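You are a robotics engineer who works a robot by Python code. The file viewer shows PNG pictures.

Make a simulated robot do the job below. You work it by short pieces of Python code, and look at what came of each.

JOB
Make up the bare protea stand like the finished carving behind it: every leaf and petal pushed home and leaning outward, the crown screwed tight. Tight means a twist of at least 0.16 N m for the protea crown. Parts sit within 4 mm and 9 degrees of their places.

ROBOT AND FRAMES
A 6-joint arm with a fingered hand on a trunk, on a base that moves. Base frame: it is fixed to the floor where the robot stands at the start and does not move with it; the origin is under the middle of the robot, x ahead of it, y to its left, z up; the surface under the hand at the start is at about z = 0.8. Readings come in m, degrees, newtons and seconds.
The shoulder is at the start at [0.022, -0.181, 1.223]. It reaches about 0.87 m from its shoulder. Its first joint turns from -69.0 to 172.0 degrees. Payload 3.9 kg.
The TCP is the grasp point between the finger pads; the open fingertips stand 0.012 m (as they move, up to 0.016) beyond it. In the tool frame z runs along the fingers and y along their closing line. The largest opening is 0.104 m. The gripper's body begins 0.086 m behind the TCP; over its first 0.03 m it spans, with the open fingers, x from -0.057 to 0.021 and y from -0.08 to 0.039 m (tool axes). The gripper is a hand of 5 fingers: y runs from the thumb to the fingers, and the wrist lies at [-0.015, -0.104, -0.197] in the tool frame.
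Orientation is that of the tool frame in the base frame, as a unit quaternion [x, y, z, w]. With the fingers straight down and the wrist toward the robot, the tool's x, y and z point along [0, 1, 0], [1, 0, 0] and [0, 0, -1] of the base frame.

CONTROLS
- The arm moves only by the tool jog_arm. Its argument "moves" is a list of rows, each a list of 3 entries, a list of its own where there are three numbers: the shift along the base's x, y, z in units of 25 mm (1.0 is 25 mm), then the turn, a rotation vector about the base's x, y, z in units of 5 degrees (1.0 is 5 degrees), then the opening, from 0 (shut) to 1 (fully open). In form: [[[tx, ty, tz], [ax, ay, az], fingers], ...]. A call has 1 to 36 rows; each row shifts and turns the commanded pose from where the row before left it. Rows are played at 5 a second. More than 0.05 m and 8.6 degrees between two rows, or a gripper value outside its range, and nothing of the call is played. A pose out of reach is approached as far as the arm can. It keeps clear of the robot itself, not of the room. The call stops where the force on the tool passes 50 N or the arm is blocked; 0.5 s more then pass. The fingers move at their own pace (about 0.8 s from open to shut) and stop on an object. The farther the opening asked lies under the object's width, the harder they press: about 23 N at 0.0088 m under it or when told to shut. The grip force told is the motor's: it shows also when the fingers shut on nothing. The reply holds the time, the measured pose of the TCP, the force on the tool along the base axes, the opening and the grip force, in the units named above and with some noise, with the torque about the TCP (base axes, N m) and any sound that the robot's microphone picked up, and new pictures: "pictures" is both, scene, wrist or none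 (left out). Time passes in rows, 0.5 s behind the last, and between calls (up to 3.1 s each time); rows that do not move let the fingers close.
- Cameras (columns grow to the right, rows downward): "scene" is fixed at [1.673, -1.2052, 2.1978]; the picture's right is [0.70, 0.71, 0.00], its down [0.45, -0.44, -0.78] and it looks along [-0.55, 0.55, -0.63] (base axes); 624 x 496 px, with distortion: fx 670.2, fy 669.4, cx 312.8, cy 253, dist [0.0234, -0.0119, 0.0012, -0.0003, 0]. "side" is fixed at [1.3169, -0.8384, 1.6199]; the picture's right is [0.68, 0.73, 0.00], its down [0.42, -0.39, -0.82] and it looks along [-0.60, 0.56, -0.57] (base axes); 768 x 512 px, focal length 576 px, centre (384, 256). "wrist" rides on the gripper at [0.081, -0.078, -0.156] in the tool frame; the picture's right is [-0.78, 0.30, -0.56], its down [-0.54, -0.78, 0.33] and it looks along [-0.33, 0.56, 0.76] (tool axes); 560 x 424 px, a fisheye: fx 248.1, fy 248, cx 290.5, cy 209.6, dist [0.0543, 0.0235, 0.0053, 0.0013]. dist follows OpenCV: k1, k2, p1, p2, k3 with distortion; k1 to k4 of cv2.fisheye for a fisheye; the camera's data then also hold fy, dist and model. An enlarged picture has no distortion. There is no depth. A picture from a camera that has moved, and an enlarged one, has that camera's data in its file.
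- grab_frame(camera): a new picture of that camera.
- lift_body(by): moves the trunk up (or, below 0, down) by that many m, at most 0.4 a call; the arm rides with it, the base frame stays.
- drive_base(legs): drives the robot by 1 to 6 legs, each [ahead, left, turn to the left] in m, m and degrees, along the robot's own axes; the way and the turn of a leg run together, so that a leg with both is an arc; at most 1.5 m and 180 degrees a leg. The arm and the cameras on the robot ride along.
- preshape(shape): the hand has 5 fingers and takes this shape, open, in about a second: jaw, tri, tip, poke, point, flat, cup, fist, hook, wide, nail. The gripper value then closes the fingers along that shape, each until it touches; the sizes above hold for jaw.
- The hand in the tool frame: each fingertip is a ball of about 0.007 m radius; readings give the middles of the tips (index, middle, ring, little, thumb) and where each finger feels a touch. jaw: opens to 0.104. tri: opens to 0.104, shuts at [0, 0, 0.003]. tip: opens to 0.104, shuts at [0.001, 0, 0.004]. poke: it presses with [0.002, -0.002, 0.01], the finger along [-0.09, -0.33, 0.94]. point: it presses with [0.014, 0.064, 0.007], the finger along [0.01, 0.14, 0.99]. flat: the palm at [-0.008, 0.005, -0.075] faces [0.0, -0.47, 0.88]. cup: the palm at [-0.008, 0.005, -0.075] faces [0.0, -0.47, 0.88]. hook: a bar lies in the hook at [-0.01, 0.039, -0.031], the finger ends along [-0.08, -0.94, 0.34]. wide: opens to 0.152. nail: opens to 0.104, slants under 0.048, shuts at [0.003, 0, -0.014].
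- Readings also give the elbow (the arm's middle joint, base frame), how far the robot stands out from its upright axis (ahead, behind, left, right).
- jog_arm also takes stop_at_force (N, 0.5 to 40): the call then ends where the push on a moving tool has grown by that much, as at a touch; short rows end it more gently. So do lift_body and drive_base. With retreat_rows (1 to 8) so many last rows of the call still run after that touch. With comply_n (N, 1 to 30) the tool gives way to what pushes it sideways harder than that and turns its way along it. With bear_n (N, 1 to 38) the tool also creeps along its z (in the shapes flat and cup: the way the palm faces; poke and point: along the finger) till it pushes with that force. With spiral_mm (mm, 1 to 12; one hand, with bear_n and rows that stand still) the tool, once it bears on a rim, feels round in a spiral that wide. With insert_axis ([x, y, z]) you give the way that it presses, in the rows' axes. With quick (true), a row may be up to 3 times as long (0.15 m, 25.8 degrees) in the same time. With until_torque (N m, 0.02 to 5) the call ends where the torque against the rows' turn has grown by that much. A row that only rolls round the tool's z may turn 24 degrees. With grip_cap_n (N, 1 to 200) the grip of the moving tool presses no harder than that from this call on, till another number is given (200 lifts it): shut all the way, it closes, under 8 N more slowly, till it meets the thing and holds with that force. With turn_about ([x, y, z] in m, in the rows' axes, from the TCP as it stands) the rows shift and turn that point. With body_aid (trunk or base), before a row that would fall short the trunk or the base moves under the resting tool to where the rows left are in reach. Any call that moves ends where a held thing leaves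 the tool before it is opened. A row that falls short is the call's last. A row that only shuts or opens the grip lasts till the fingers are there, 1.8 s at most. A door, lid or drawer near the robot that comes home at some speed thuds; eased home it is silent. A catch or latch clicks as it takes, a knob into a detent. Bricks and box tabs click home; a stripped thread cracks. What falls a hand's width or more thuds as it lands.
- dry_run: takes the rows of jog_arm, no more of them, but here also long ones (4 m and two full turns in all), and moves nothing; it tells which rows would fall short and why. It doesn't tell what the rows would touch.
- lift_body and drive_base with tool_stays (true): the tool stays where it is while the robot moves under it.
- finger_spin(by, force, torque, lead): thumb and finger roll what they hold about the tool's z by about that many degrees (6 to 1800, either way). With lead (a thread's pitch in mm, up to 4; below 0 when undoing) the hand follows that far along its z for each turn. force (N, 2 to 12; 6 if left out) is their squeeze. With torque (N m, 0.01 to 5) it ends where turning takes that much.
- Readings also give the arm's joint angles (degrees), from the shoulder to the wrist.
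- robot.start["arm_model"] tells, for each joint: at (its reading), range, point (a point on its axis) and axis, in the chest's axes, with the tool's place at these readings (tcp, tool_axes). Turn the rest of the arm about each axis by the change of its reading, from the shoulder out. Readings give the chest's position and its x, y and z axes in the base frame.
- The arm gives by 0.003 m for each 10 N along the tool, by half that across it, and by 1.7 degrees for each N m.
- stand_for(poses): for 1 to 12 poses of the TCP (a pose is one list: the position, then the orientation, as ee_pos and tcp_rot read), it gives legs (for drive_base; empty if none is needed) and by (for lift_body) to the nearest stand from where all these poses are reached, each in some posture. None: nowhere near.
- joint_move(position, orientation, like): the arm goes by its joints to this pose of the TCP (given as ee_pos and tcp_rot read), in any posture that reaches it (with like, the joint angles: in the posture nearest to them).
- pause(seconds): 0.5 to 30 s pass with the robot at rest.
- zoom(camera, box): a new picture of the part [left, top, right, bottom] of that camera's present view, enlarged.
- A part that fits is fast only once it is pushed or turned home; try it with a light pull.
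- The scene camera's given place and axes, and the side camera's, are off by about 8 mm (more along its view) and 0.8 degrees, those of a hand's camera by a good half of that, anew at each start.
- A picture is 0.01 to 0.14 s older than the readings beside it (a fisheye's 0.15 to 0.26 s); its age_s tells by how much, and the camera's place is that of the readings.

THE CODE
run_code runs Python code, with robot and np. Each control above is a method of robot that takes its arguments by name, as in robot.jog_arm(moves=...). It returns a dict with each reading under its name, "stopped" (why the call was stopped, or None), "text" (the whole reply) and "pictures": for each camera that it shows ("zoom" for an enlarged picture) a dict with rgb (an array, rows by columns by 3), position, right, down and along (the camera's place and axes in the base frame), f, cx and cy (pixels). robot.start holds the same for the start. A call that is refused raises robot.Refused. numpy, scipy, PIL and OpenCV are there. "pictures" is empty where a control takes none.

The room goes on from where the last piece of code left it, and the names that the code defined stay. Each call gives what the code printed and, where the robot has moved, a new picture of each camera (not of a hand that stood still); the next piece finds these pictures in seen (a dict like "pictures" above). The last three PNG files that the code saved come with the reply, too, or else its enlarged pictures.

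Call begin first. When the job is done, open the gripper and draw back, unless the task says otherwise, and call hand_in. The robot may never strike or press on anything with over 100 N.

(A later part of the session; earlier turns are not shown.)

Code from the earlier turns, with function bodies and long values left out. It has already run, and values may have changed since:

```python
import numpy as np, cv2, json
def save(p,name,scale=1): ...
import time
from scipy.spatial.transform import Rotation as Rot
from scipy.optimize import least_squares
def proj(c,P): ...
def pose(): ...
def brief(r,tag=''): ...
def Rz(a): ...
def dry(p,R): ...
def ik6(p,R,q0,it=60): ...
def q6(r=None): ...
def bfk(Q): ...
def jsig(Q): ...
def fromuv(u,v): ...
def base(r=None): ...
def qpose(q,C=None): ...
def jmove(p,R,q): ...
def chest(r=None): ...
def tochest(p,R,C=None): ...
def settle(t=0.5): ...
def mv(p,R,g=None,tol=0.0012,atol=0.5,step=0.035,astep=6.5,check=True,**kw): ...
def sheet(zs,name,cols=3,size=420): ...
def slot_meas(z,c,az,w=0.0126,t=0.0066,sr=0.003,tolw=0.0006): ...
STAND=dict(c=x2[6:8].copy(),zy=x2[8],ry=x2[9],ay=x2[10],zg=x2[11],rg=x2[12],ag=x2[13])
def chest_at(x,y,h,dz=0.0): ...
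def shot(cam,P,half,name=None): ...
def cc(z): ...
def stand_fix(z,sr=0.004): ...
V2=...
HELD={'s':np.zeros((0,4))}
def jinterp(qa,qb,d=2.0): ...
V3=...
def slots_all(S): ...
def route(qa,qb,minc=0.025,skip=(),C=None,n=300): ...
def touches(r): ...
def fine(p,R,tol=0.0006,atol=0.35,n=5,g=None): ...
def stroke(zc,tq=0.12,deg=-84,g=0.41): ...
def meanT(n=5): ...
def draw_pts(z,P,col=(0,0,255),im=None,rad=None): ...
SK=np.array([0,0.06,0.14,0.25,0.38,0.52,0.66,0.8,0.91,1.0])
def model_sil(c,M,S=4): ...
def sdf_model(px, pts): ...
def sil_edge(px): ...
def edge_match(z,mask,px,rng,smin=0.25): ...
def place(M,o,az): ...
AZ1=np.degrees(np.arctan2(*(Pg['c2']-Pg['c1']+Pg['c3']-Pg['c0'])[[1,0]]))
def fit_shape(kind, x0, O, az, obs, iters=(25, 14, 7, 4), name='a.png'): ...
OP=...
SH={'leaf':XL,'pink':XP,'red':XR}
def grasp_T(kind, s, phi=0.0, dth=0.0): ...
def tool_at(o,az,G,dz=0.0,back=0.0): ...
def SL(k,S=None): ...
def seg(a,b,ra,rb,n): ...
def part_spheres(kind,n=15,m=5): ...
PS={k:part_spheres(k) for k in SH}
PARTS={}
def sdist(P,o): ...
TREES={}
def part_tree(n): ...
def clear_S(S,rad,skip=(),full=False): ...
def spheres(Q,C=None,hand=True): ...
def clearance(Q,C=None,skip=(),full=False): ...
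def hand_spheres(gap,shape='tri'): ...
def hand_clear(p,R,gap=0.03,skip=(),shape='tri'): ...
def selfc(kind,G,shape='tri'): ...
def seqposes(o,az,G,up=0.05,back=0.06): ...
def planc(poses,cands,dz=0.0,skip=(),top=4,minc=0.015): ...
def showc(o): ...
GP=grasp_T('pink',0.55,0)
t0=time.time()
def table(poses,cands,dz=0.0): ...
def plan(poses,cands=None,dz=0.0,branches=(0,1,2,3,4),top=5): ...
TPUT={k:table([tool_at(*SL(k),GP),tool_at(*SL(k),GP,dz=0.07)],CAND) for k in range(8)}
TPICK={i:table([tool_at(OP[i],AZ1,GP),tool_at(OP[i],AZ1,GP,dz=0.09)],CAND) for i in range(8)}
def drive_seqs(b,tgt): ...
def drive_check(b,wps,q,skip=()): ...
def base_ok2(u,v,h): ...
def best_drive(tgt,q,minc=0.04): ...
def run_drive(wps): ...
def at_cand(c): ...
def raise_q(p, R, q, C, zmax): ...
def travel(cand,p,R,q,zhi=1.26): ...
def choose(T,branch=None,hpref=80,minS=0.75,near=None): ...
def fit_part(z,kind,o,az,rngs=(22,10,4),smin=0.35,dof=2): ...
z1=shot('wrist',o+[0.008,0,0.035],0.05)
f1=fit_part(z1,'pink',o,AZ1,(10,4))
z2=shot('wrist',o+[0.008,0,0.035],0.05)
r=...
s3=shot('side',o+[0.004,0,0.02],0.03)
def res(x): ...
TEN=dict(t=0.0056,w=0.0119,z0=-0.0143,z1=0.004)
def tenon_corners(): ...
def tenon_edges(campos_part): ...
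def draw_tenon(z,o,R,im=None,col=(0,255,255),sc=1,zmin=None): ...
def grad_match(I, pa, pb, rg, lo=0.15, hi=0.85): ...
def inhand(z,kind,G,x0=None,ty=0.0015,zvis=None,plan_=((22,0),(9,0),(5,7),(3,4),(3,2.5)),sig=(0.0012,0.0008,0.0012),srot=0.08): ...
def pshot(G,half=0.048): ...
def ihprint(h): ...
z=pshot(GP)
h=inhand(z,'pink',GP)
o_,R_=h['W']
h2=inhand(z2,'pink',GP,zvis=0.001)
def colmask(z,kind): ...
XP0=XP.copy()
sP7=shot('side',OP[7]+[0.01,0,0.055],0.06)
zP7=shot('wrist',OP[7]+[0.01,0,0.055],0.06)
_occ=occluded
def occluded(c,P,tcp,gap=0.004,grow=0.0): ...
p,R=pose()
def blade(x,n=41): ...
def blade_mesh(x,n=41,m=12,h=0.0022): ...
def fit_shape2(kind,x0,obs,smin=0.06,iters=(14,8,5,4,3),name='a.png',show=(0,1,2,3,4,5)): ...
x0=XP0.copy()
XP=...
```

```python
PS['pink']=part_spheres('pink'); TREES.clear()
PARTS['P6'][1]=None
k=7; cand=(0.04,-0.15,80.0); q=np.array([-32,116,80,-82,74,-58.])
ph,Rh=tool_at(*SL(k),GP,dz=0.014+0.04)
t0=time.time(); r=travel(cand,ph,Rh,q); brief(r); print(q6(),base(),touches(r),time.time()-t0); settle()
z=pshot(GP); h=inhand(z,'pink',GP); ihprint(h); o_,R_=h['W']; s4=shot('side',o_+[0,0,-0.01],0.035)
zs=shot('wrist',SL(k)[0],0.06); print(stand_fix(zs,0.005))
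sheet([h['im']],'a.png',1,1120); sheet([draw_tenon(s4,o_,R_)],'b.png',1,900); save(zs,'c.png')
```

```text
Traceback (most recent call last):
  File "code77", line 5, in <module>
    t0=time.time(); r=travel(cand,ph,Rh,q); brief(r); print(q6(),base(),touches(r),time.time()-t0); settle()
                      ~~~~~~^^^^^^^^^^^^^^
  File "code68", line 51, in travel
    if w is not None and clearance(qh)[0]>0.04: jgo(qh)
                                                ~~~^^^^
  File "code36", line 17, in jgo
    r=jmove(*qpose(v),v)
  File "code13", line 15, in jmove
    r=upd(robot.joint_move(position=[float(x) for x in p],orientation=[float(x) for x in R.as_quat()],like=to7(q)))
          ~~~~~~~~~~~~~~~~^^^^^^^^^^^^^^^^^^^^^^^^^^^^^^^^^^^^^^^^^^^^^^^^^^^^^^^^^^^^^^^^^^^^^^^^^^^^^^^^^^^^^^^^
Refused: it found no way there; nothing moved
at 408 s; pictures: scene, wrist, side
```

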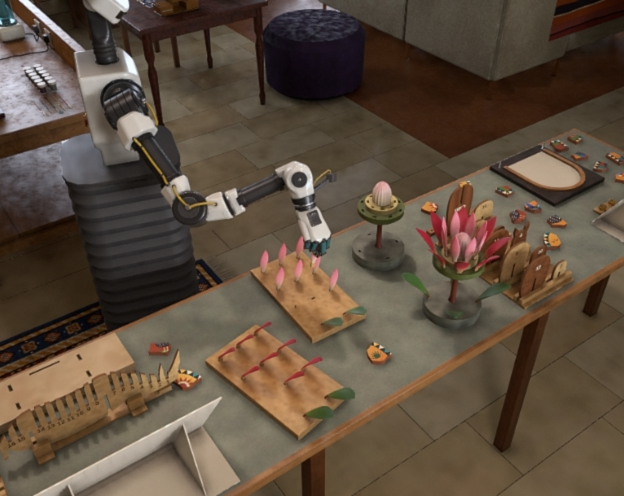

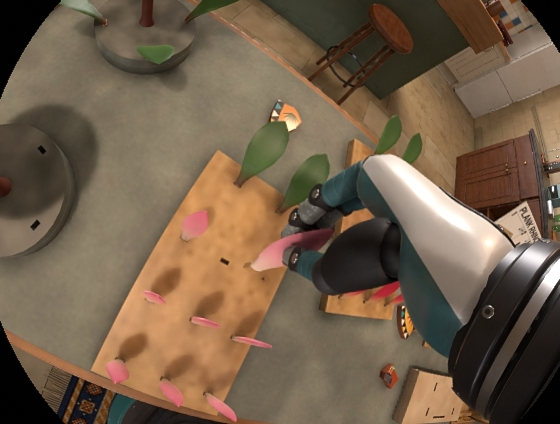

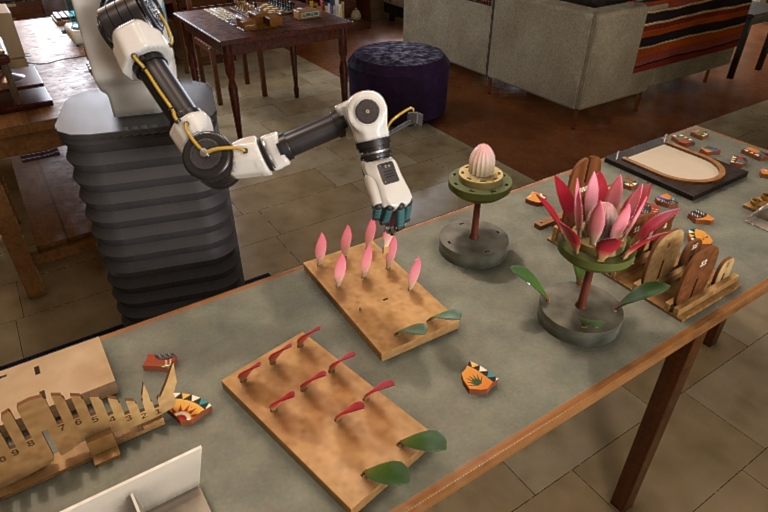

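```python
def seg_ok(qa,qb):
    Cp,Cr=chest(); P=Cp+bfk(jinterp(qa,qb,3))[0]@Cr.T; a,b=P[0],P[-1]; d=b-a; t=np.clip((P-a)@d/max(d@d,1e-9),0,1)
    return np.linalg.norm(P-a-t[:,None]*d,axis=1).max()<0.12 and P[:,2].min()>min(a[2],b[2])-0.025
def jsplit(qa,qb,depth=0):
    if seg_ok(qa,qb) or depth>3: return [qb]
    ts=[0.5,0.42,0.58,0.34,0.66,0.27,0.73]; sg=jsig(np.array([qa+(qb-qa)*t for t in ts])); ok=[t for t,s in zip(ts,sg) if s>0.025]
    m=qa+(qb-qa)*(ok[0] if ok else ts[int(sg.argmax())])
    return jsplit(qa,m,depth+1)+jsplit(m,qb,depth+1)
def jgo(q,minc=0.035,skip=()):
    rt=route(q6(),np.asarray(q,float),minc,skip)
    if rt is None: raise RuntimeError('no route')
    for w in rt:
        for v in jsplit(q6(),w):
            r=jmove(*qpose(v),v)
            if r['stopped']: raise RuntimeError('joint move stopped: %s'%r['stopped'])
            if np.abs(q6()-v).max()>10: raise RuntimeError('posture differs %s %s'%(q6(),v))
    return r
t0=time.time(); r=travel(cand,ph,Rh,q); brief(r); print(q6(),base(),touches(r),time.time()-t0); settle()
z=pshot(GP); h=inhand(z,'pink',GP); ihprint(h); o_,R_=h['W']; s4=shot('side',o_+[0,0,-0.01],0.035)
zs=shot('wrist',SL(k)[0],0.06); print(stand_fix(zs,0.005))
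sheet([h['im']],'a.png',1,1120); sheet([draw_tenon(s4,o_,R_)],'b.png',1,900); save(zs,'c.png')
```

```text
Traceback (most recent call last):
  File "code78", line 18, in <module>
    t0=time.time(); r=travel(cand,ph,Rh,q); brief(r); print(q6(),base(),touches(r),time.time()-t0); settle()
                      ~~~~~~^^^^^^^^^^^^^^
  File "code68", line 51, in travel
    if w is not None and clearance(qh)[0]>0.04: jgo(qh)
                                                ~~~^^^^
  File "code78", line 14, in jgo
    r=jmove(*qpose(v),v)
  File "code13", line 15, in jmove
    r=upd(robot.joint_move(position=[float(x) for x in p],orientation=[float(x) for x in R.as_quat()],like=to7(q)))
          ~~~~~~~~~~~~~~~~^^^^^^^^^^^^^^^^^^^^^^^^^^^^^^^^^^^^^^^^^^^^^^^^^^^^^^^^^^^^^^^^^^^^^^^^^^^^^^^^^^^^^^^^
Refused: it found no way there; nothing moved
at 408 s; pictures: scene, wrist, side
```

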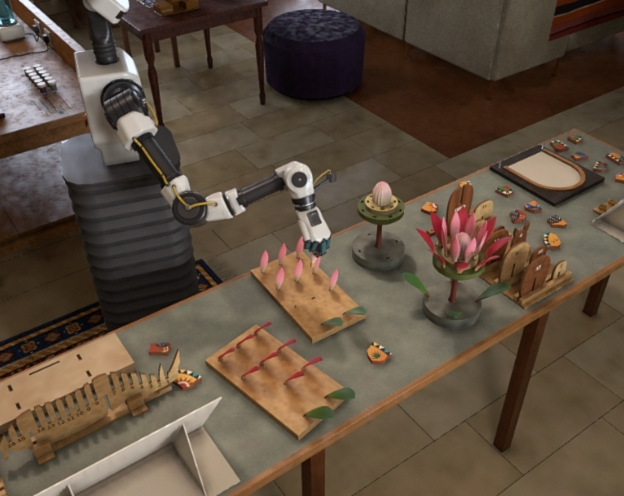

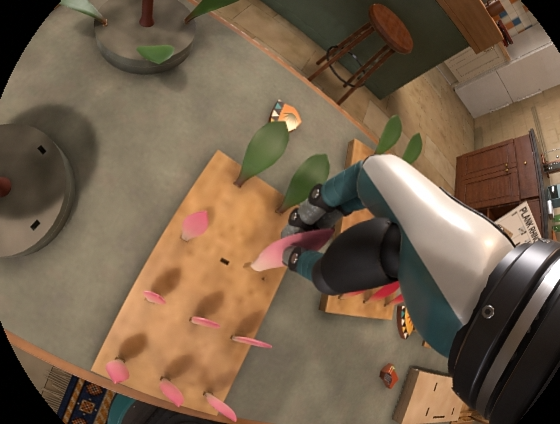

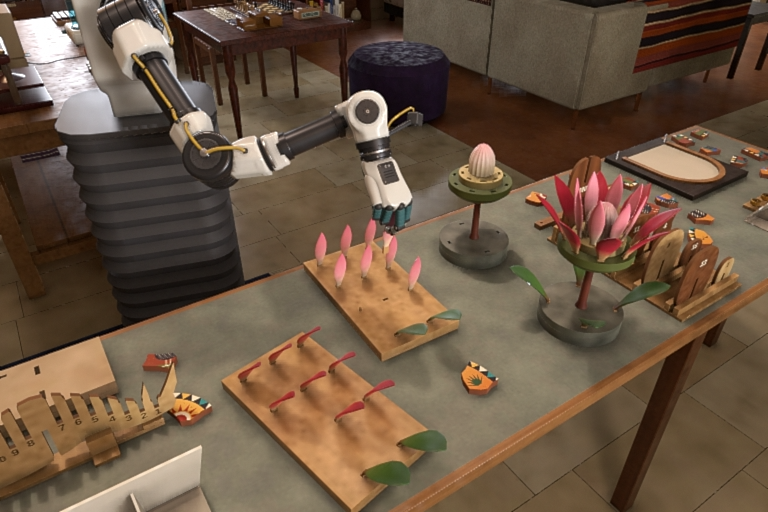

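```python
C=chest_at(*fromuv(cand[0],cand[1]),cand[2]); q1,ok=ik6(*tochest(ph,Rh,C),q); _,qh=raise_q(ph,Rh,q1,C,1.26)
rt=route(q6(),qh,0.035); print(q6(),qh,rt)
for v in jsplit(q6(),rt[0]):
    p,R=qpose(v); print(v.round(),p,R.apply([0,0,1]),jsig(v[None]),clearance(v))
v=jsplit(q6(),rt[0])[0]; p,R=qpose(v); print(dry(p,R))
```

```text
[ 22.1  45.5  85.8  20.5 -99.9  66.2] [-13.1606 123.0072  76.0328 -77.9005  93.5456 -68.2927] [array([-13.1606, 123.0072,  76.0328, -77.9005,  93.5456, -68.2927])]
[ 10.  71.  83. -12. -36.  22.] [ 0.7891 -0.1957  1.3047] [ 0.9359 -0.1695 -0.3089] [0.0259] (0.21521365914458324, 'dino')
[ -1.  97.  79. -44.  28. -23.] [ 0.6478 -0.055   1.3652] [0.4852 0.8415 0.2375] [0.0269] (0.28242108306500413, 'crown2')
[-13. 123.  76. -78.  94. -68.] [ 0.5645 -0.2329  1.2573] [-0.1152  0.1884 -0.9753] [0.0862] (0.32860168846636906, 'bowl')
every row is in reach
fingertips at the last pose, as now bent (base frame): [[0.793, -0.184, 1.3], [0.795, -0.194, 1.314], [0.731, -0.201, 1.344], [0.728, -0.208, 1.354], [0.789, -0.2, 1.301]]
at 408 s; pictures: scene, wrist, side
```

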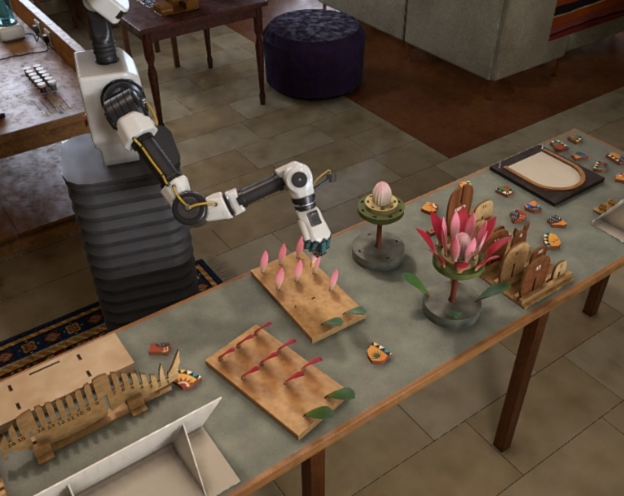

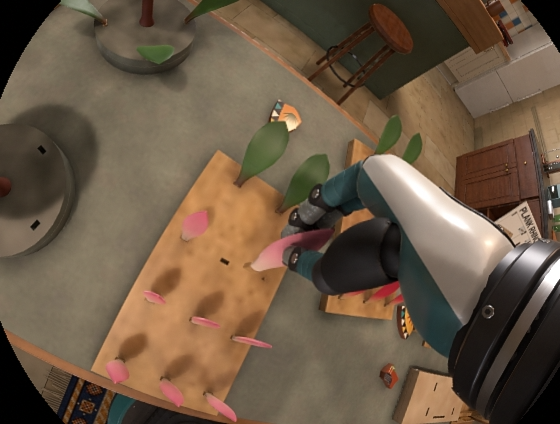

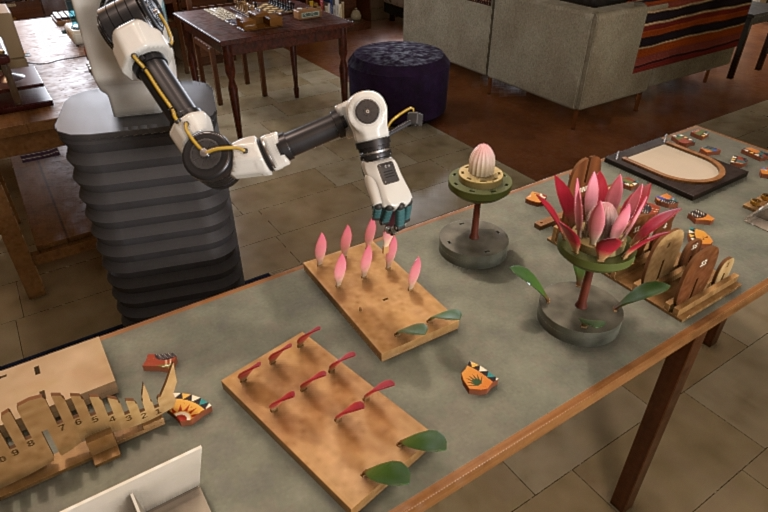

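```python
def best_in(T,br,n=2,hpref=70):
    L=[(min(s,0.95)-0.001*abs(c[2]-hpref),s,c,q) for c,v in T.items() for s,q in v if (q[1]>90,q[4]>0)==br]; L.sort(key=lambda x:-x[0]); return L[:n]
fmt=lambda L:[(round(s,2),c,np.round(q).astype(int).tolist()) for _,s,c,q in L]
for k_ in range(8):
    print('slot',k_,'down',fmt(best_in(TPUT[k_],(False,False),1)),'up',fmt(best_in(TPUT[k_],(True,False),1)),'down+',fmt(best_in(TPUT[k_],(False,True),1)))
for i in range(8): print('pick',i,'down+',fmt(best_in(TPICK[i],(False,True),1)),'up+',fmt(best_in(TPICK[i],(True,True),1)))
```

```text
slot 0 down [(0.91, (-0.16, 0.15, 35.0), [61, 21, 48, 3, -87, 17])] up [(0.86, (0.0, -0.03, 65.0), [-32, 118, 108, 75, -53, 103])] down+ [(0.76, (-0.12, 0.15, 50.0), [30, 63, 70, -137, 88, -152])]
slot 1 down [(0.91, (0.0, -0.15, 50.0), [65, 4, 45, 2, -85, 0])] up [(0.79, (0.04, -0.03, 65.0), [-32, 121, 113, 75, -35, 67])] down+ [(0.9, (-0.16, 0.15, 50.0), [44, 55, 51, -131, 85, 152])]
slot 2 down [(0.74, (0.0, -0.15, 50.0), [67, 4, 43, 18, -92, -42])] up [(0.42, (0.0, -0.03, 65.0), [-39, 137, 96, 152, -25, -37])] down+ [(0.9, (0.0, -0.15, 80.0), [30, 62, 65, -113, 85, 147])]
slot 3 down [(0.54, (-0.04, 0.03, 65.0), [11, 73, 104, 96, -91, -55])] up [(0.71, (-0.04, 0.51, 20.0), [-34, 126, 94, 148, -66, -125])] down+ [(0.62, (0.04, 0.03, 65.0), [10, 69, 96, -89, 91, 116])]
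slot 4 down [(0.43, (0.08, 0.03, 65.0), [5, 75, 128, 105, -97, -74])] up [(0.78, (-0.08, 0.33, 35.0), [-33, 127, 100, 138, -70, -145])] down+ [(0.29, (0.08, -0.09, 80.0), [5, 74, 93, -82, 99, 84])]
slot 5 down [(0.26, (0.12, -0.09, 80.0), [0, 85, 125, 108, -101, -109])] up [(0.83, (0.0, -0.15, 80.0), [-38, 127, 90, 141, -73, -153])] down+ [(0.24, (0.08, -0.09, 80.0), [0, 80, 96, -85, 110, 42])]
slot 6 down [(0.58, (-0.16, 0.57, 20.0), [56, 44, 40, 0, -96, 71])] up [(0.85, (-0.12, 0.15, 50.0), [-36, 123, 96, 104, -71, 152])] down+ [(0.54, (-0.08, 0.63, 20.0), [20, 77, 58, -135, 93, -106])]
slot 7 down [(0.81, (-0.16, 0.27, 20.0), [63, 14, 43, -12, -91, 49])] up [(0.95, (-0.08, 0.27, 35.0), [-36, 125, 104, 84, -53, 114])] down+ [(0.76, (-0.08, 0.57, 20.0), [26, 71, 62, -133, 84, -145])]
pick 0 down+ [(0.96, (-0.12, 0.03, 20.0), [2, 50, 90, -143, 71, -147])] up+ []
pick 1 down+ [(0.91, (-0.08, 0.09, 20.0), [-5, 53, 99, -143, 71, -140])] up+ []
pick 2 down+ [(0.89, (-0.08, 0.15, 20.0), [-4, 51, 99, -144, 72, -140])] up+ []
pick 3 down+ [(0.93, (-0.12, -0.21, 50.0), [4, 56, 77, -144, 71, -127])] up+ []
pick 4 down+ [(0.9, (-0.16, -0.27, 65.0), [10, 59, 60, -142, 69, -125])] up+ []
pick 5 down+ [(0.93, (-0.16, -0.21, 65.0), [12, 58, 59, -143, 69, -126])] up+ []
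pick 6 down+ [(0.94, (-0.12, -0.09, 50.0), [16, 57, 49, -138, 61, -149])] up+ []
pick 7 down+ [(0.96, (-0.12, -0.03, 50.0), [17, 56, 49, -139, 61, -149])] up+ []
at 408 s; pictures: none, as the robot has not moved
```

```python
k=0; cand=(-0.16,0.15,35.0); q=np.array([61,21,48,3,-87,17.])
ph,Rh=tool_at(*SL(k),GP,dz=0.014+0.04)
C=chest_at(*fromuv(cand[0],cand[1]),cand[2]); print(clearance(q,C,full=True))
t0=time.time(); r=travel(cand,ph,Rh,q); brief(r); print(q6(),base(),touches(r),time.time()-t0); settle()
z=pshot(GP); h=inhand(z,'pink',GP); ihprint(h); o_,R_=h['W']; s4=shot('side',o_+[0,0,-0.01],0.035)
zs=shot('wrist',SL(k)[0],0.06); print(stand_fix(zs,0.005))
sheet([h['im']],'a.png',1,1120); sheet([draw_tenon(s4,o_,R_)],'b.png',1,900); save(zs,'c.png')
```

```text
[(-0.018, 'disc'), (-0.001, 'bowl'), (0.004, 'crown')]
 t 421.3 p [0.6403 0.1428 1.1384] q [ 0.692  0.714 -0.082 -0.075] F [-0.3, -0.2, -0.8] T [0.01, -0.01, 0.01] gap 0.0033 gf 23.1 stop None
[ 66.3  23.3  48.    4.4 -91.9  14.3] [-0.136   0.1689 34.5   ] ['touch: [[0.0072, 0.0046, 0.0026], [-0.007, 0.0043, 0.0033], -, -, [0.0012, -0.0002, 0.0016]]'] 15.612042427062988
in hand rot [ 4.5 -0.8 -5.6] shift [ 1.1  2.4 -0.2] blade 18 1.13 tenon 8 1.02
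[[-1.2252 -0.7466  0.    ]
 [-0.7732 -0.5378  0.    ]
 [-1.7412 -0.5995  0.    ]
 [-0.7635 -1.0615  0.    ]
 [-2.196  -0.5931  0.    ]]
at 422 s; pictures: scene, wrist, side, a.png, b.png, c.png
```

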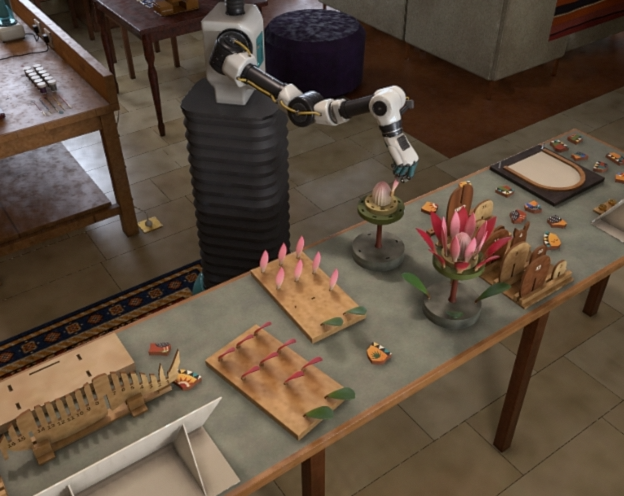

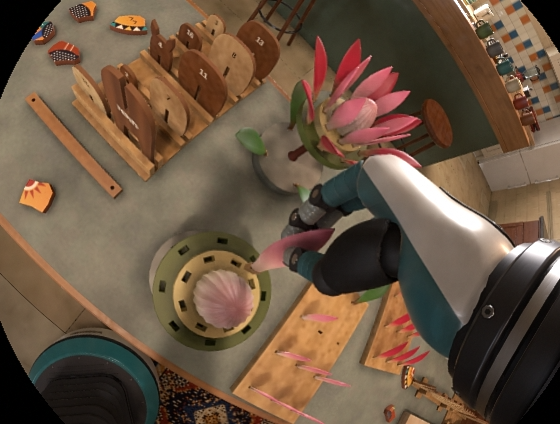

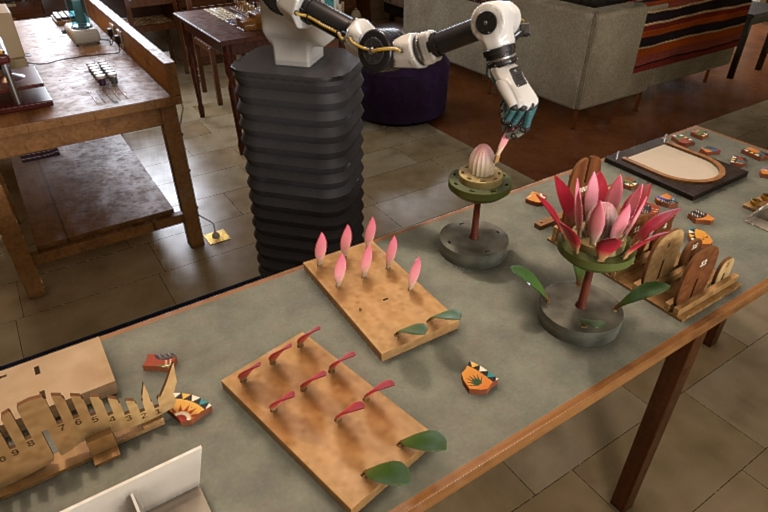

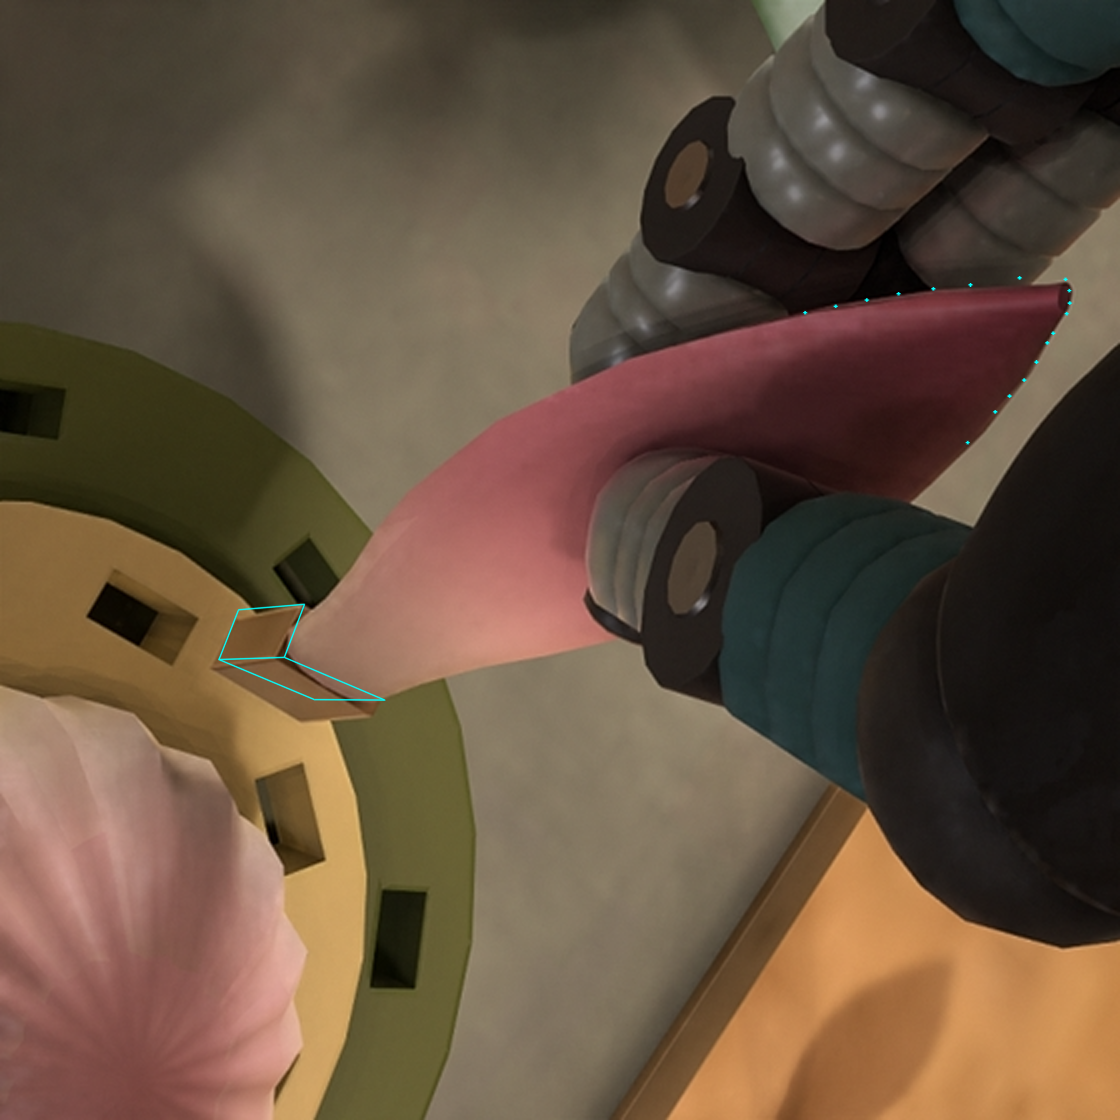

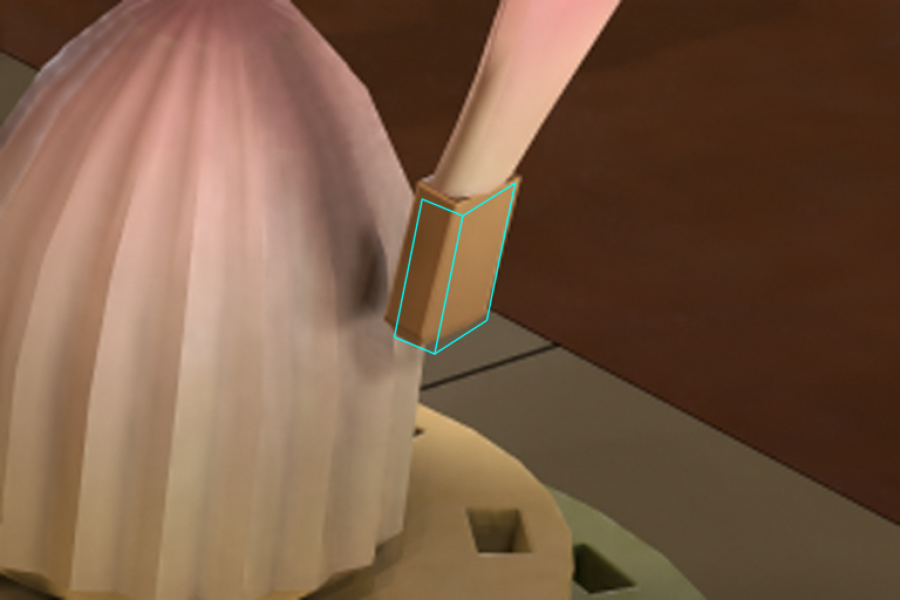

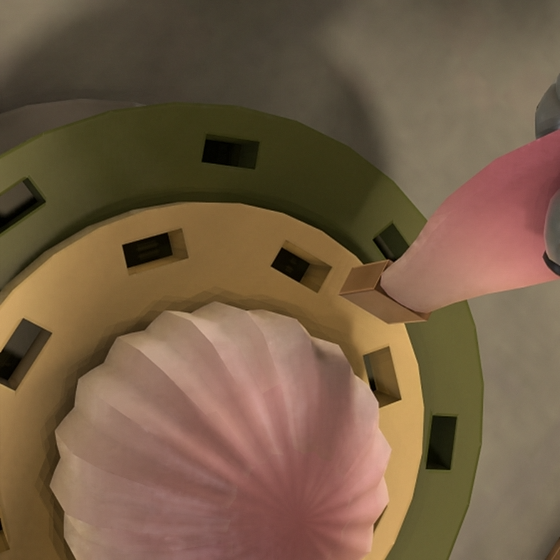

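```python
def inhand(z,kind,G,x0=None,ty=0.0018,zvis=None,sig=(0.001,0.0008,0.001),srot=(0.09,0.06,0.03),search=14,xp=None,smin=0.2):
    c=cc(z); tp,tR=z['tcp']; mask=colmask(z,kind); M=blade_mesh(SH[kind]); Mf=M.reshape(-1,3); k_=c['f']/1400
    I=np.log(cv2.GaussianBlur(np.asarray(z['rgb']).astype(np.float32),(0,0),0.8)+20)
    Gx=cv2.Sobel(I,cv2.CV_32F,1,0,ksize=3)/4; Gy=cv2.Sobel(I,cv2.CV_32F,0,1,ksize=3)/4
    Ri=G[1].inv(); oi=-Ri.apply(G[0]); gp=np.array([0,0,0.003])
    def T(x):
        D=Rot.from_rotvec(x[:3]); return gp+D.apply(oi-gp)+x[3:],D*Ri
    def Wd(x):
        o_,R_=T(x); return tp+tR.apply(o_),tR*R_
    xp=np.r_[0,0,0,0,ty,0] if xp is None else np.array(xp,float); x=xp.copy() if x0 is None else np.array(x0,float)
    rob=lambda e,s:np.sign(e)*s*np.sqrt(np.log1p((e/s)**2))
    def edges(o_,R_):
        E=[]
        for a,b,kk in tenon_edges(R_.inv().apply(c['position']-o_)):
            if zvis is not None:
                if kk=='b': continue
                if kk=='v': a=a.copy(); a[2]=zvis
            E.append((a,b,kk))
        return E
    def bl(x,rb):
        o_,R_=Wd(x); Pw=o_+R_.apply(Mf); m=edge_match(z,mask,proj(c,Pw).reshape(*M.shape[:2],2),rb*k_,smin)
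        if len(m): m=m[~occluded(c,Pw[m[:,0].astype(int)],z['tcp'],0.004,0.001)]
        return m.reshape(-1,5)
    def solve(x,m,TE,sb,st):
        PB=Mf[m[:,0].astype(int)]
        def res(x):
            o_,R_=Wd(x); e1=((proj(c,o_+R_.apply(PB))-m[:,1:3])*m[:,3:5]).sum(1)/k_ if len(m) else np.zeros(0)
            e2=((proj(c,o_+R_.apply(TE[:,:3]))-TE[:,3:5])*TE[:,5:7]).sum(1)/k_ if len(TE) else np.zeros(0)
            return e1,e2
        def f(x):
            e1,e2=res(x); return np.r_[rob(e1,sb)/5.0,rob(e2,st)*TE[:,7]/0.6,(x[:3]-xp[:3])/np.array(srot),(x[3:]-xp[3:])/np.array(sig)]
        x=least_squares(f,x,x_scale=[.02]*3+[.001]*3).x; return x,res(x)
    no=np.zeros((0,8))
    for rb in (30,14,8): m=bl(x,rb); x,_=solve(x,m,no,max(3,rb/3),1)
    # search for the whole tenon outline
    o_,R_=Wd(x); E=edges(o_,R_); s=np.linspace(0.15,0.85,7); d=np.arange(-search,search+.1,1.0)*k_; DU,DV=np.meshgrid(d,d); best=(-1,)
    for roll in (-4,-2,0,2,4):
        Rr=R_*Rz(roll); sc_=np.zeros(DU.size); segs=[]
        for a,b,kk in E:
            pa,pb=proj(c,o_+Rr.apply([a,b])); L=np.linalg.norm(pb-pa); n=np.array([pa[1]-pb[1],pb[0]-pa[0]])/max(L,1e-6); segs.append((pa,pb,n))
            if L<5: continue
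            q=pa+s[:,None]*(pb-pa); U=(q[None,:,0]+DU.reshape(-1,1)).astype(np.float32); V=(q[None,:,1]+DV.reshape(-1,1)).astype(np.float32)
            g=cv2.remap(Gx,U,V,cv2.INTER_LINEAR)*n[0]+cv2.remap(Gy,U,V,cv2.INTER_LINEAR)*n[1]
            sc_+=np.sqrt(np.minimum(np.median(np.linalg.norm(g,axis=2),1),0.25))*(0.5 if kk=='t' else 1)
        sc_*=np.exp(-0.5*(DU**2+DV**2).ravel()/(3*search*k_)**2-0.5*(roll/15)**2); j=sc_.argmax()
        if sc_[j]>best[0]: best=(sc_[j],np.array([DU.ravel()[j],DV.ravel()[j]]),segs,roll)
    TE=np.array([np.r_[a+(b-a)*t,pa+(pb-pa)*t+best[1],n,1] for (a,b,kk),(pa,pb,n) in zip(E,best[2]) for t in(0.15,0.85)])
    x,_=solve(x,m,TE,4,10)
    for rt in (2.5,2):
        o_,R_=Wd(x); m=bl(x,7); TE=[]
        for a,b,kk in edges(o_,R_):
            if kk=='t' and zvis is None: continue
            pa,pb=proj(c,o_+R_.apply([a,b])); g=grad_match(I,pa,pb,max(rt*k_,1.5))
            if g is None or g[2]<0.035: continue
            for s_,q in g[0]: TE.append(np.r_[a+(b-a)*s_,q,g[1],min(1,g[2]/0.15)])
        TE=np.array(TE).reshape(-1,8); x,(e1,e2)=solve(x,m,TE,3,1.0)
    o_,R_=Wd(x); sc=2; im=cv2.resize(np.asarray(z['rgb']),None,fx=sc,fy=sc,interpolation=cv2.INTER_CUBIC)
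    px=proj(c,o_+R_.apply(Mf)); idx,_=sil_edge(px.reshape(*M.shape[:2],2))
    for i in idx: cv2.circle(im,(int((px[i,0]+.25)*sc*16),int((px[i,1]+.25)*sc*16)),20,(0,255,255) if i in m[:,0] else (0,0,255),-1,cv2.LINE_AA,4)
    draw_tenon(z,o_,R_,im,sc=sc,zmin=zvis)
    return dict(x=x,T=T(x),W=(o_,R_),im=im,nb=len(e1),eb=float(np.median(np.abs(e1))) if len(e1) else 9,nt=len(e2),et=float(np.median(np.abs(e2))) if len(e2) else 9,shift=best[1]/k_,score=best[0],z=z)
t0=time.time(); h=inhand(z,'pink',GP); ihprint(h); print(h['shift'],h['score'],time.time()-t0); o_,R_=h['W']
sheet([h['im']],'a.png',1,1120); sheet([draw_tenon(s4,o_+[0.0012,0.0007,0],R_)],'b.png',1,900)
```

```text
in hand rot [ 5.4 -0.8  2.2] shift [0.7 1.8 0.4] blade 59 1.12 tenon 10 0.31
[ 6. -1.] 2.784051900680672 0.4597928524017334
at 422 s; pictures: a.png, b.png
```

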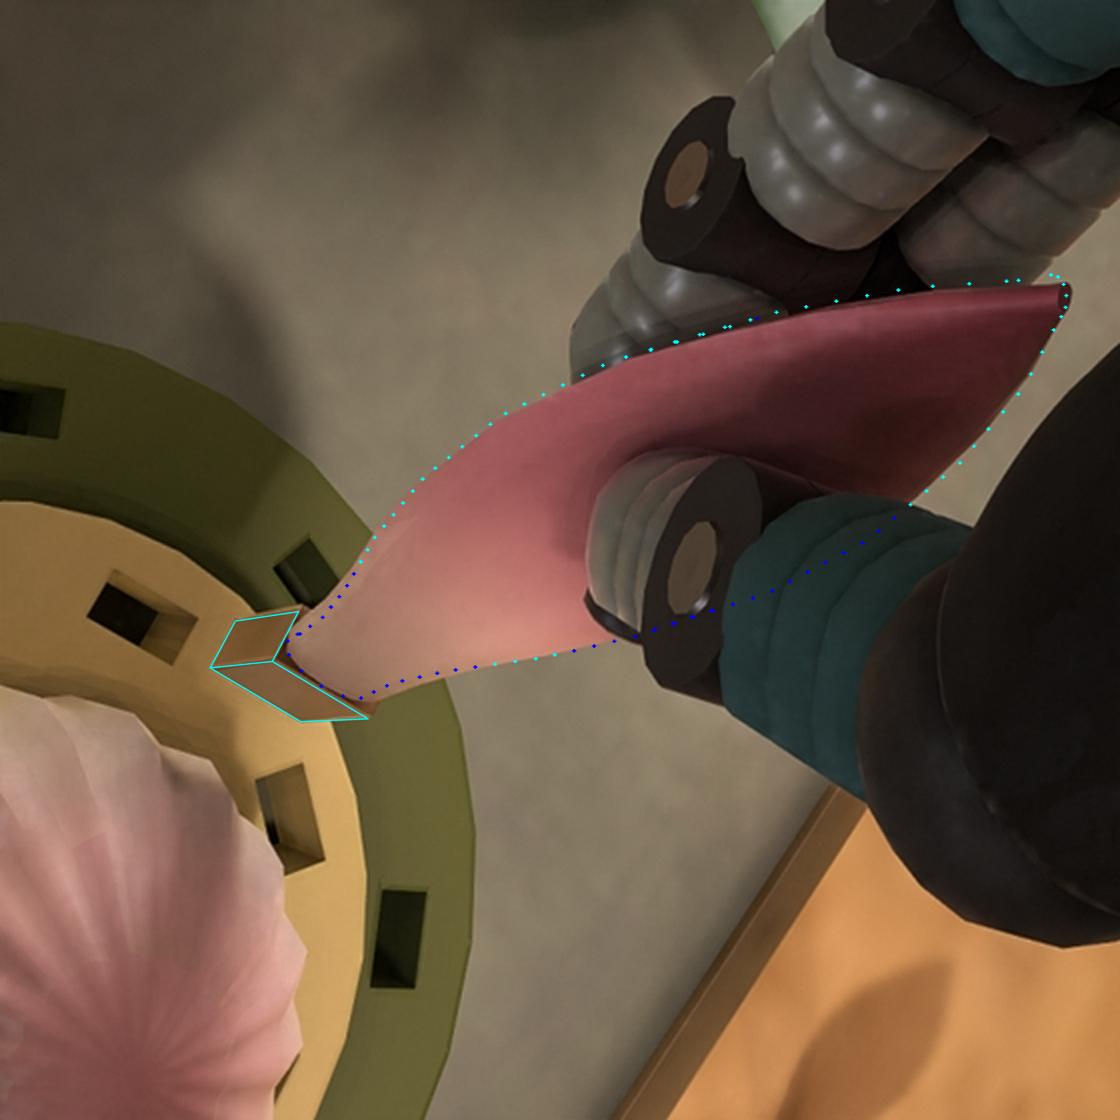

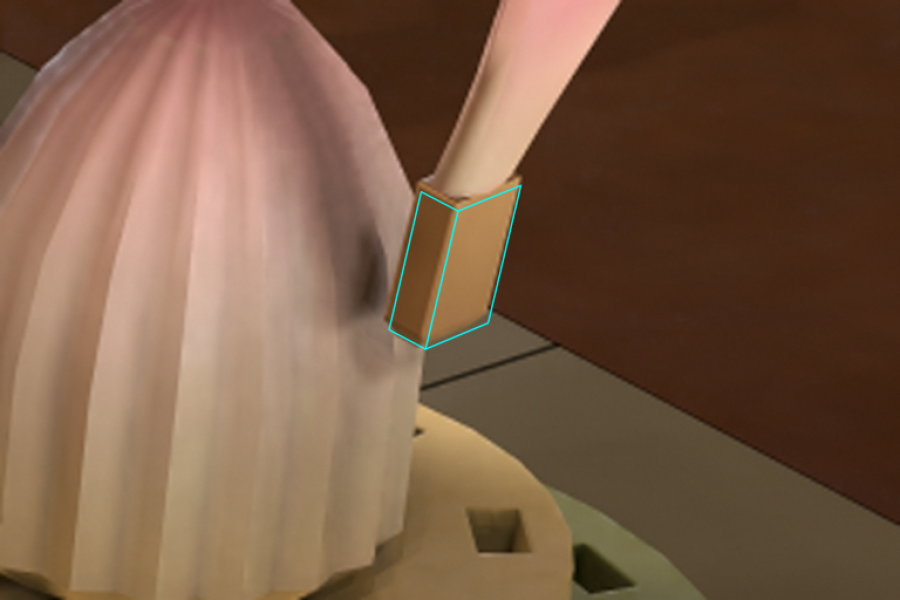

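```python
TEN.update(z0=-0.0145,z1=0.0042)
FILLED=set(); SOFF=np.zeros(4)
def slots_off(x):
    S=dict(STAND); S['c']=STAND['c']+x[:2]
    for a in('zy','zg','zb'): S[a]=STAND[a]+x[2]
    for a in('ay','ag','ab'): S[a]=STAND[a]+x[3]
    return slots_all(S)
def stand_local(z,x0,ks=range(16),sr=0.005,skip=()):
    c=cc(z); x=np.array(x0,float); n=0; e=np.zeros(1); used=[]
    for sr_ in (sr,0.0015):
        sl=slots_off(x); ob=[]
        for k in ks:
            if k in FILLED or k in skip: continue
            m=slot_meas(c,*sl[k],sr=sr_)
            if m is not None and m['s']>0.012 and abs(m['w']-0.0126)<0.0006 and abs(m['t']-0.0066)<0.0006: ob.append((k,m['px'],m['P']-sl[k][0]))
        if len(ob)==0: return None,0,9
        if len(ob)>2:
            D=np.array([o[2] for o in ob]); keep=np.linalg.norm(D-np.median(D,0),axis=1)<0.0018; ob=[o for o,kp in zip(ob,keep) if kp] or ob
        def res(x):
            sl=slots_off(x); return np.r_[np.concatenate([(proj(c,sl[k][0])[0]-px)/c['f']*np.linalg.norm(sl[k][0]-c['position'])/0.00012 for k,px,_ in ob]),x[:2]/0.01,x[2]/0.001,x[3]/0.4]
        s=least_squares(res,x,x_scale=[.001,.001,.001,.3],loss='soft_l1'); x=s.x; e=s.fun[:-4]*0.12
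    return x,[o[0] for o in ob],float(e.std())
def measure(kind,G,k,hprev=None,zvis=None,sr=0.004,verbose=True):
    global SOFF
    z=pshot(G,0.05 if kind=='pink' else 0.06); h=inhand(z,kind,G,x0=None if hprev is None else hprev['x'],zvis=zvis)
    zc=STAND['zb'] if k>=16 else 1.012; ctr=np.r_[STAND['c']+SOFF[:2],zc]
    zs=shot('wrist',ctr*0.75+SL(k)[0]*0.25,0.082 if k<16 else 0.095); x,n,e=stand_local(zs,SOFF,range(16) if k<16 else range(16,20),sr)
    if x is not None: SOFF=x
    so,saz=slots_off(SOFF)[k]; o_,R_=h['W']; b=o_+R_.apply([0,0,TEN['z0']]); h['err']=Rz(saz).inv().apply(b-so); h['rot']=(Rz(saz).inv()*R_).as_rotvec(degrees=True); h['zs']=zs; h['slot']=(so,saz); h['ns']=n
    cs=so+Rz(saz).apply([[.0033,.0063,0],[-.0033,.0063,0],[-.0033,-.0063,0],[.0033,-.0063,0]]); cv2.polylines(h['im'],[np.round((proj(cc(z),cs)+0.25)*2*16).astype(np.int32)],True,(255,0,255),1,cv2.LINE_AA,4)
    if verbose: print('err mm',(h['err']*1000).round(2),'rot',h['rot'].round(1),'| hand',np.degrees(h['x'][:3]).round(1),(h['x'][3:]*1000).round(1),h['nb'],round(h['eb'],1),h['nt'],round(h['et'],2),'| stand',(SOFF*[1e3,1e3,1e3,1]).round(1),n,round(e,2))
    return h
def tcp_for(h,hover,lat=(0,0),tilt=None):
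    so,saz=h['slot']; oT,RT=h['T']; Rp=Rz(saz)*(Rot.from_rotvec(np.radians(tilt)) if tilt is not None else Rot.identity()); R=Rp*RT.inv()
    b=so+Rz(saz).apply([lat[0],lat[1],hover]); return b-Rp.apply([0,0,TEN['z0']])-R.apply(oT),R
def crop_tenon(h,half=150):
    o_,R_=h['W']; u,v=(proj(cc(h['z']),o_+R_.apply([0,0,-0.006]))[0]*2).astype(int); im=np.pad(h['im'],((half,half),(half,half),(0,0))); return im[max(v,0):max(v,0)+2*half,max(u,0):max(u,0)+2*half]
h=measure('pink',GP,k)
p,R=tcp_for(h,0.035); mv(p,R,step=0.01,astep=3); settle(); h=measure('pink',GP,k,h)
p,R=tcp_for(h,0.004); mv(p,R,step=0.008); fine(p,R); settle(); h=measure('pink',GP,k,h)
s4=shot('side',h['slot'][0]+[0,0,0.008],0.025); sheet([h['im']],'a.png',1,1000); sheet([s4],'b.png',1,900)
```

```text
err mm [-2.76 -3.3  41.42] rot [-1.7  5.3 -0.8] | hand [ 5.4 -0.9  2.1] [0.8 1.7 0.3] 59 1.2 10 0.45 | stand [-1.2  0.1  0.3 -1. ] [0, 1, 2, 3, 4, 7, 8, 9, 11, 12, 13, 14] 0.09
err mm [-0.33  2.2  34.59] rot [ 0.1 -0.2  0.1] | hand [ 5.3 -0.9  2.1] [0.9 1.6 0.2] 59 1.2 10 0.58 | stand [-2.4 -0.6  0.6 -1.1] [0, 1, 2, 3, 4, 5, 7, 8, 9, 10, 11, 12, 13, 14] 0.16
err mm [-0.91  3.07  4.44] rot [2.7 0.8 0.8] | hand [6.2 1.5 0.9] [1.6 1.9 1.2] 58 1.2 10 0.72 | stand [-0.5 -0.1  0.1 -0.9] [1, 2, 3, 4, 5, 8, 9, 10, 11, 12, 13, 14] 0.17
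at 429 s; pictures: scene, wrist, side, a.png, b.png
```

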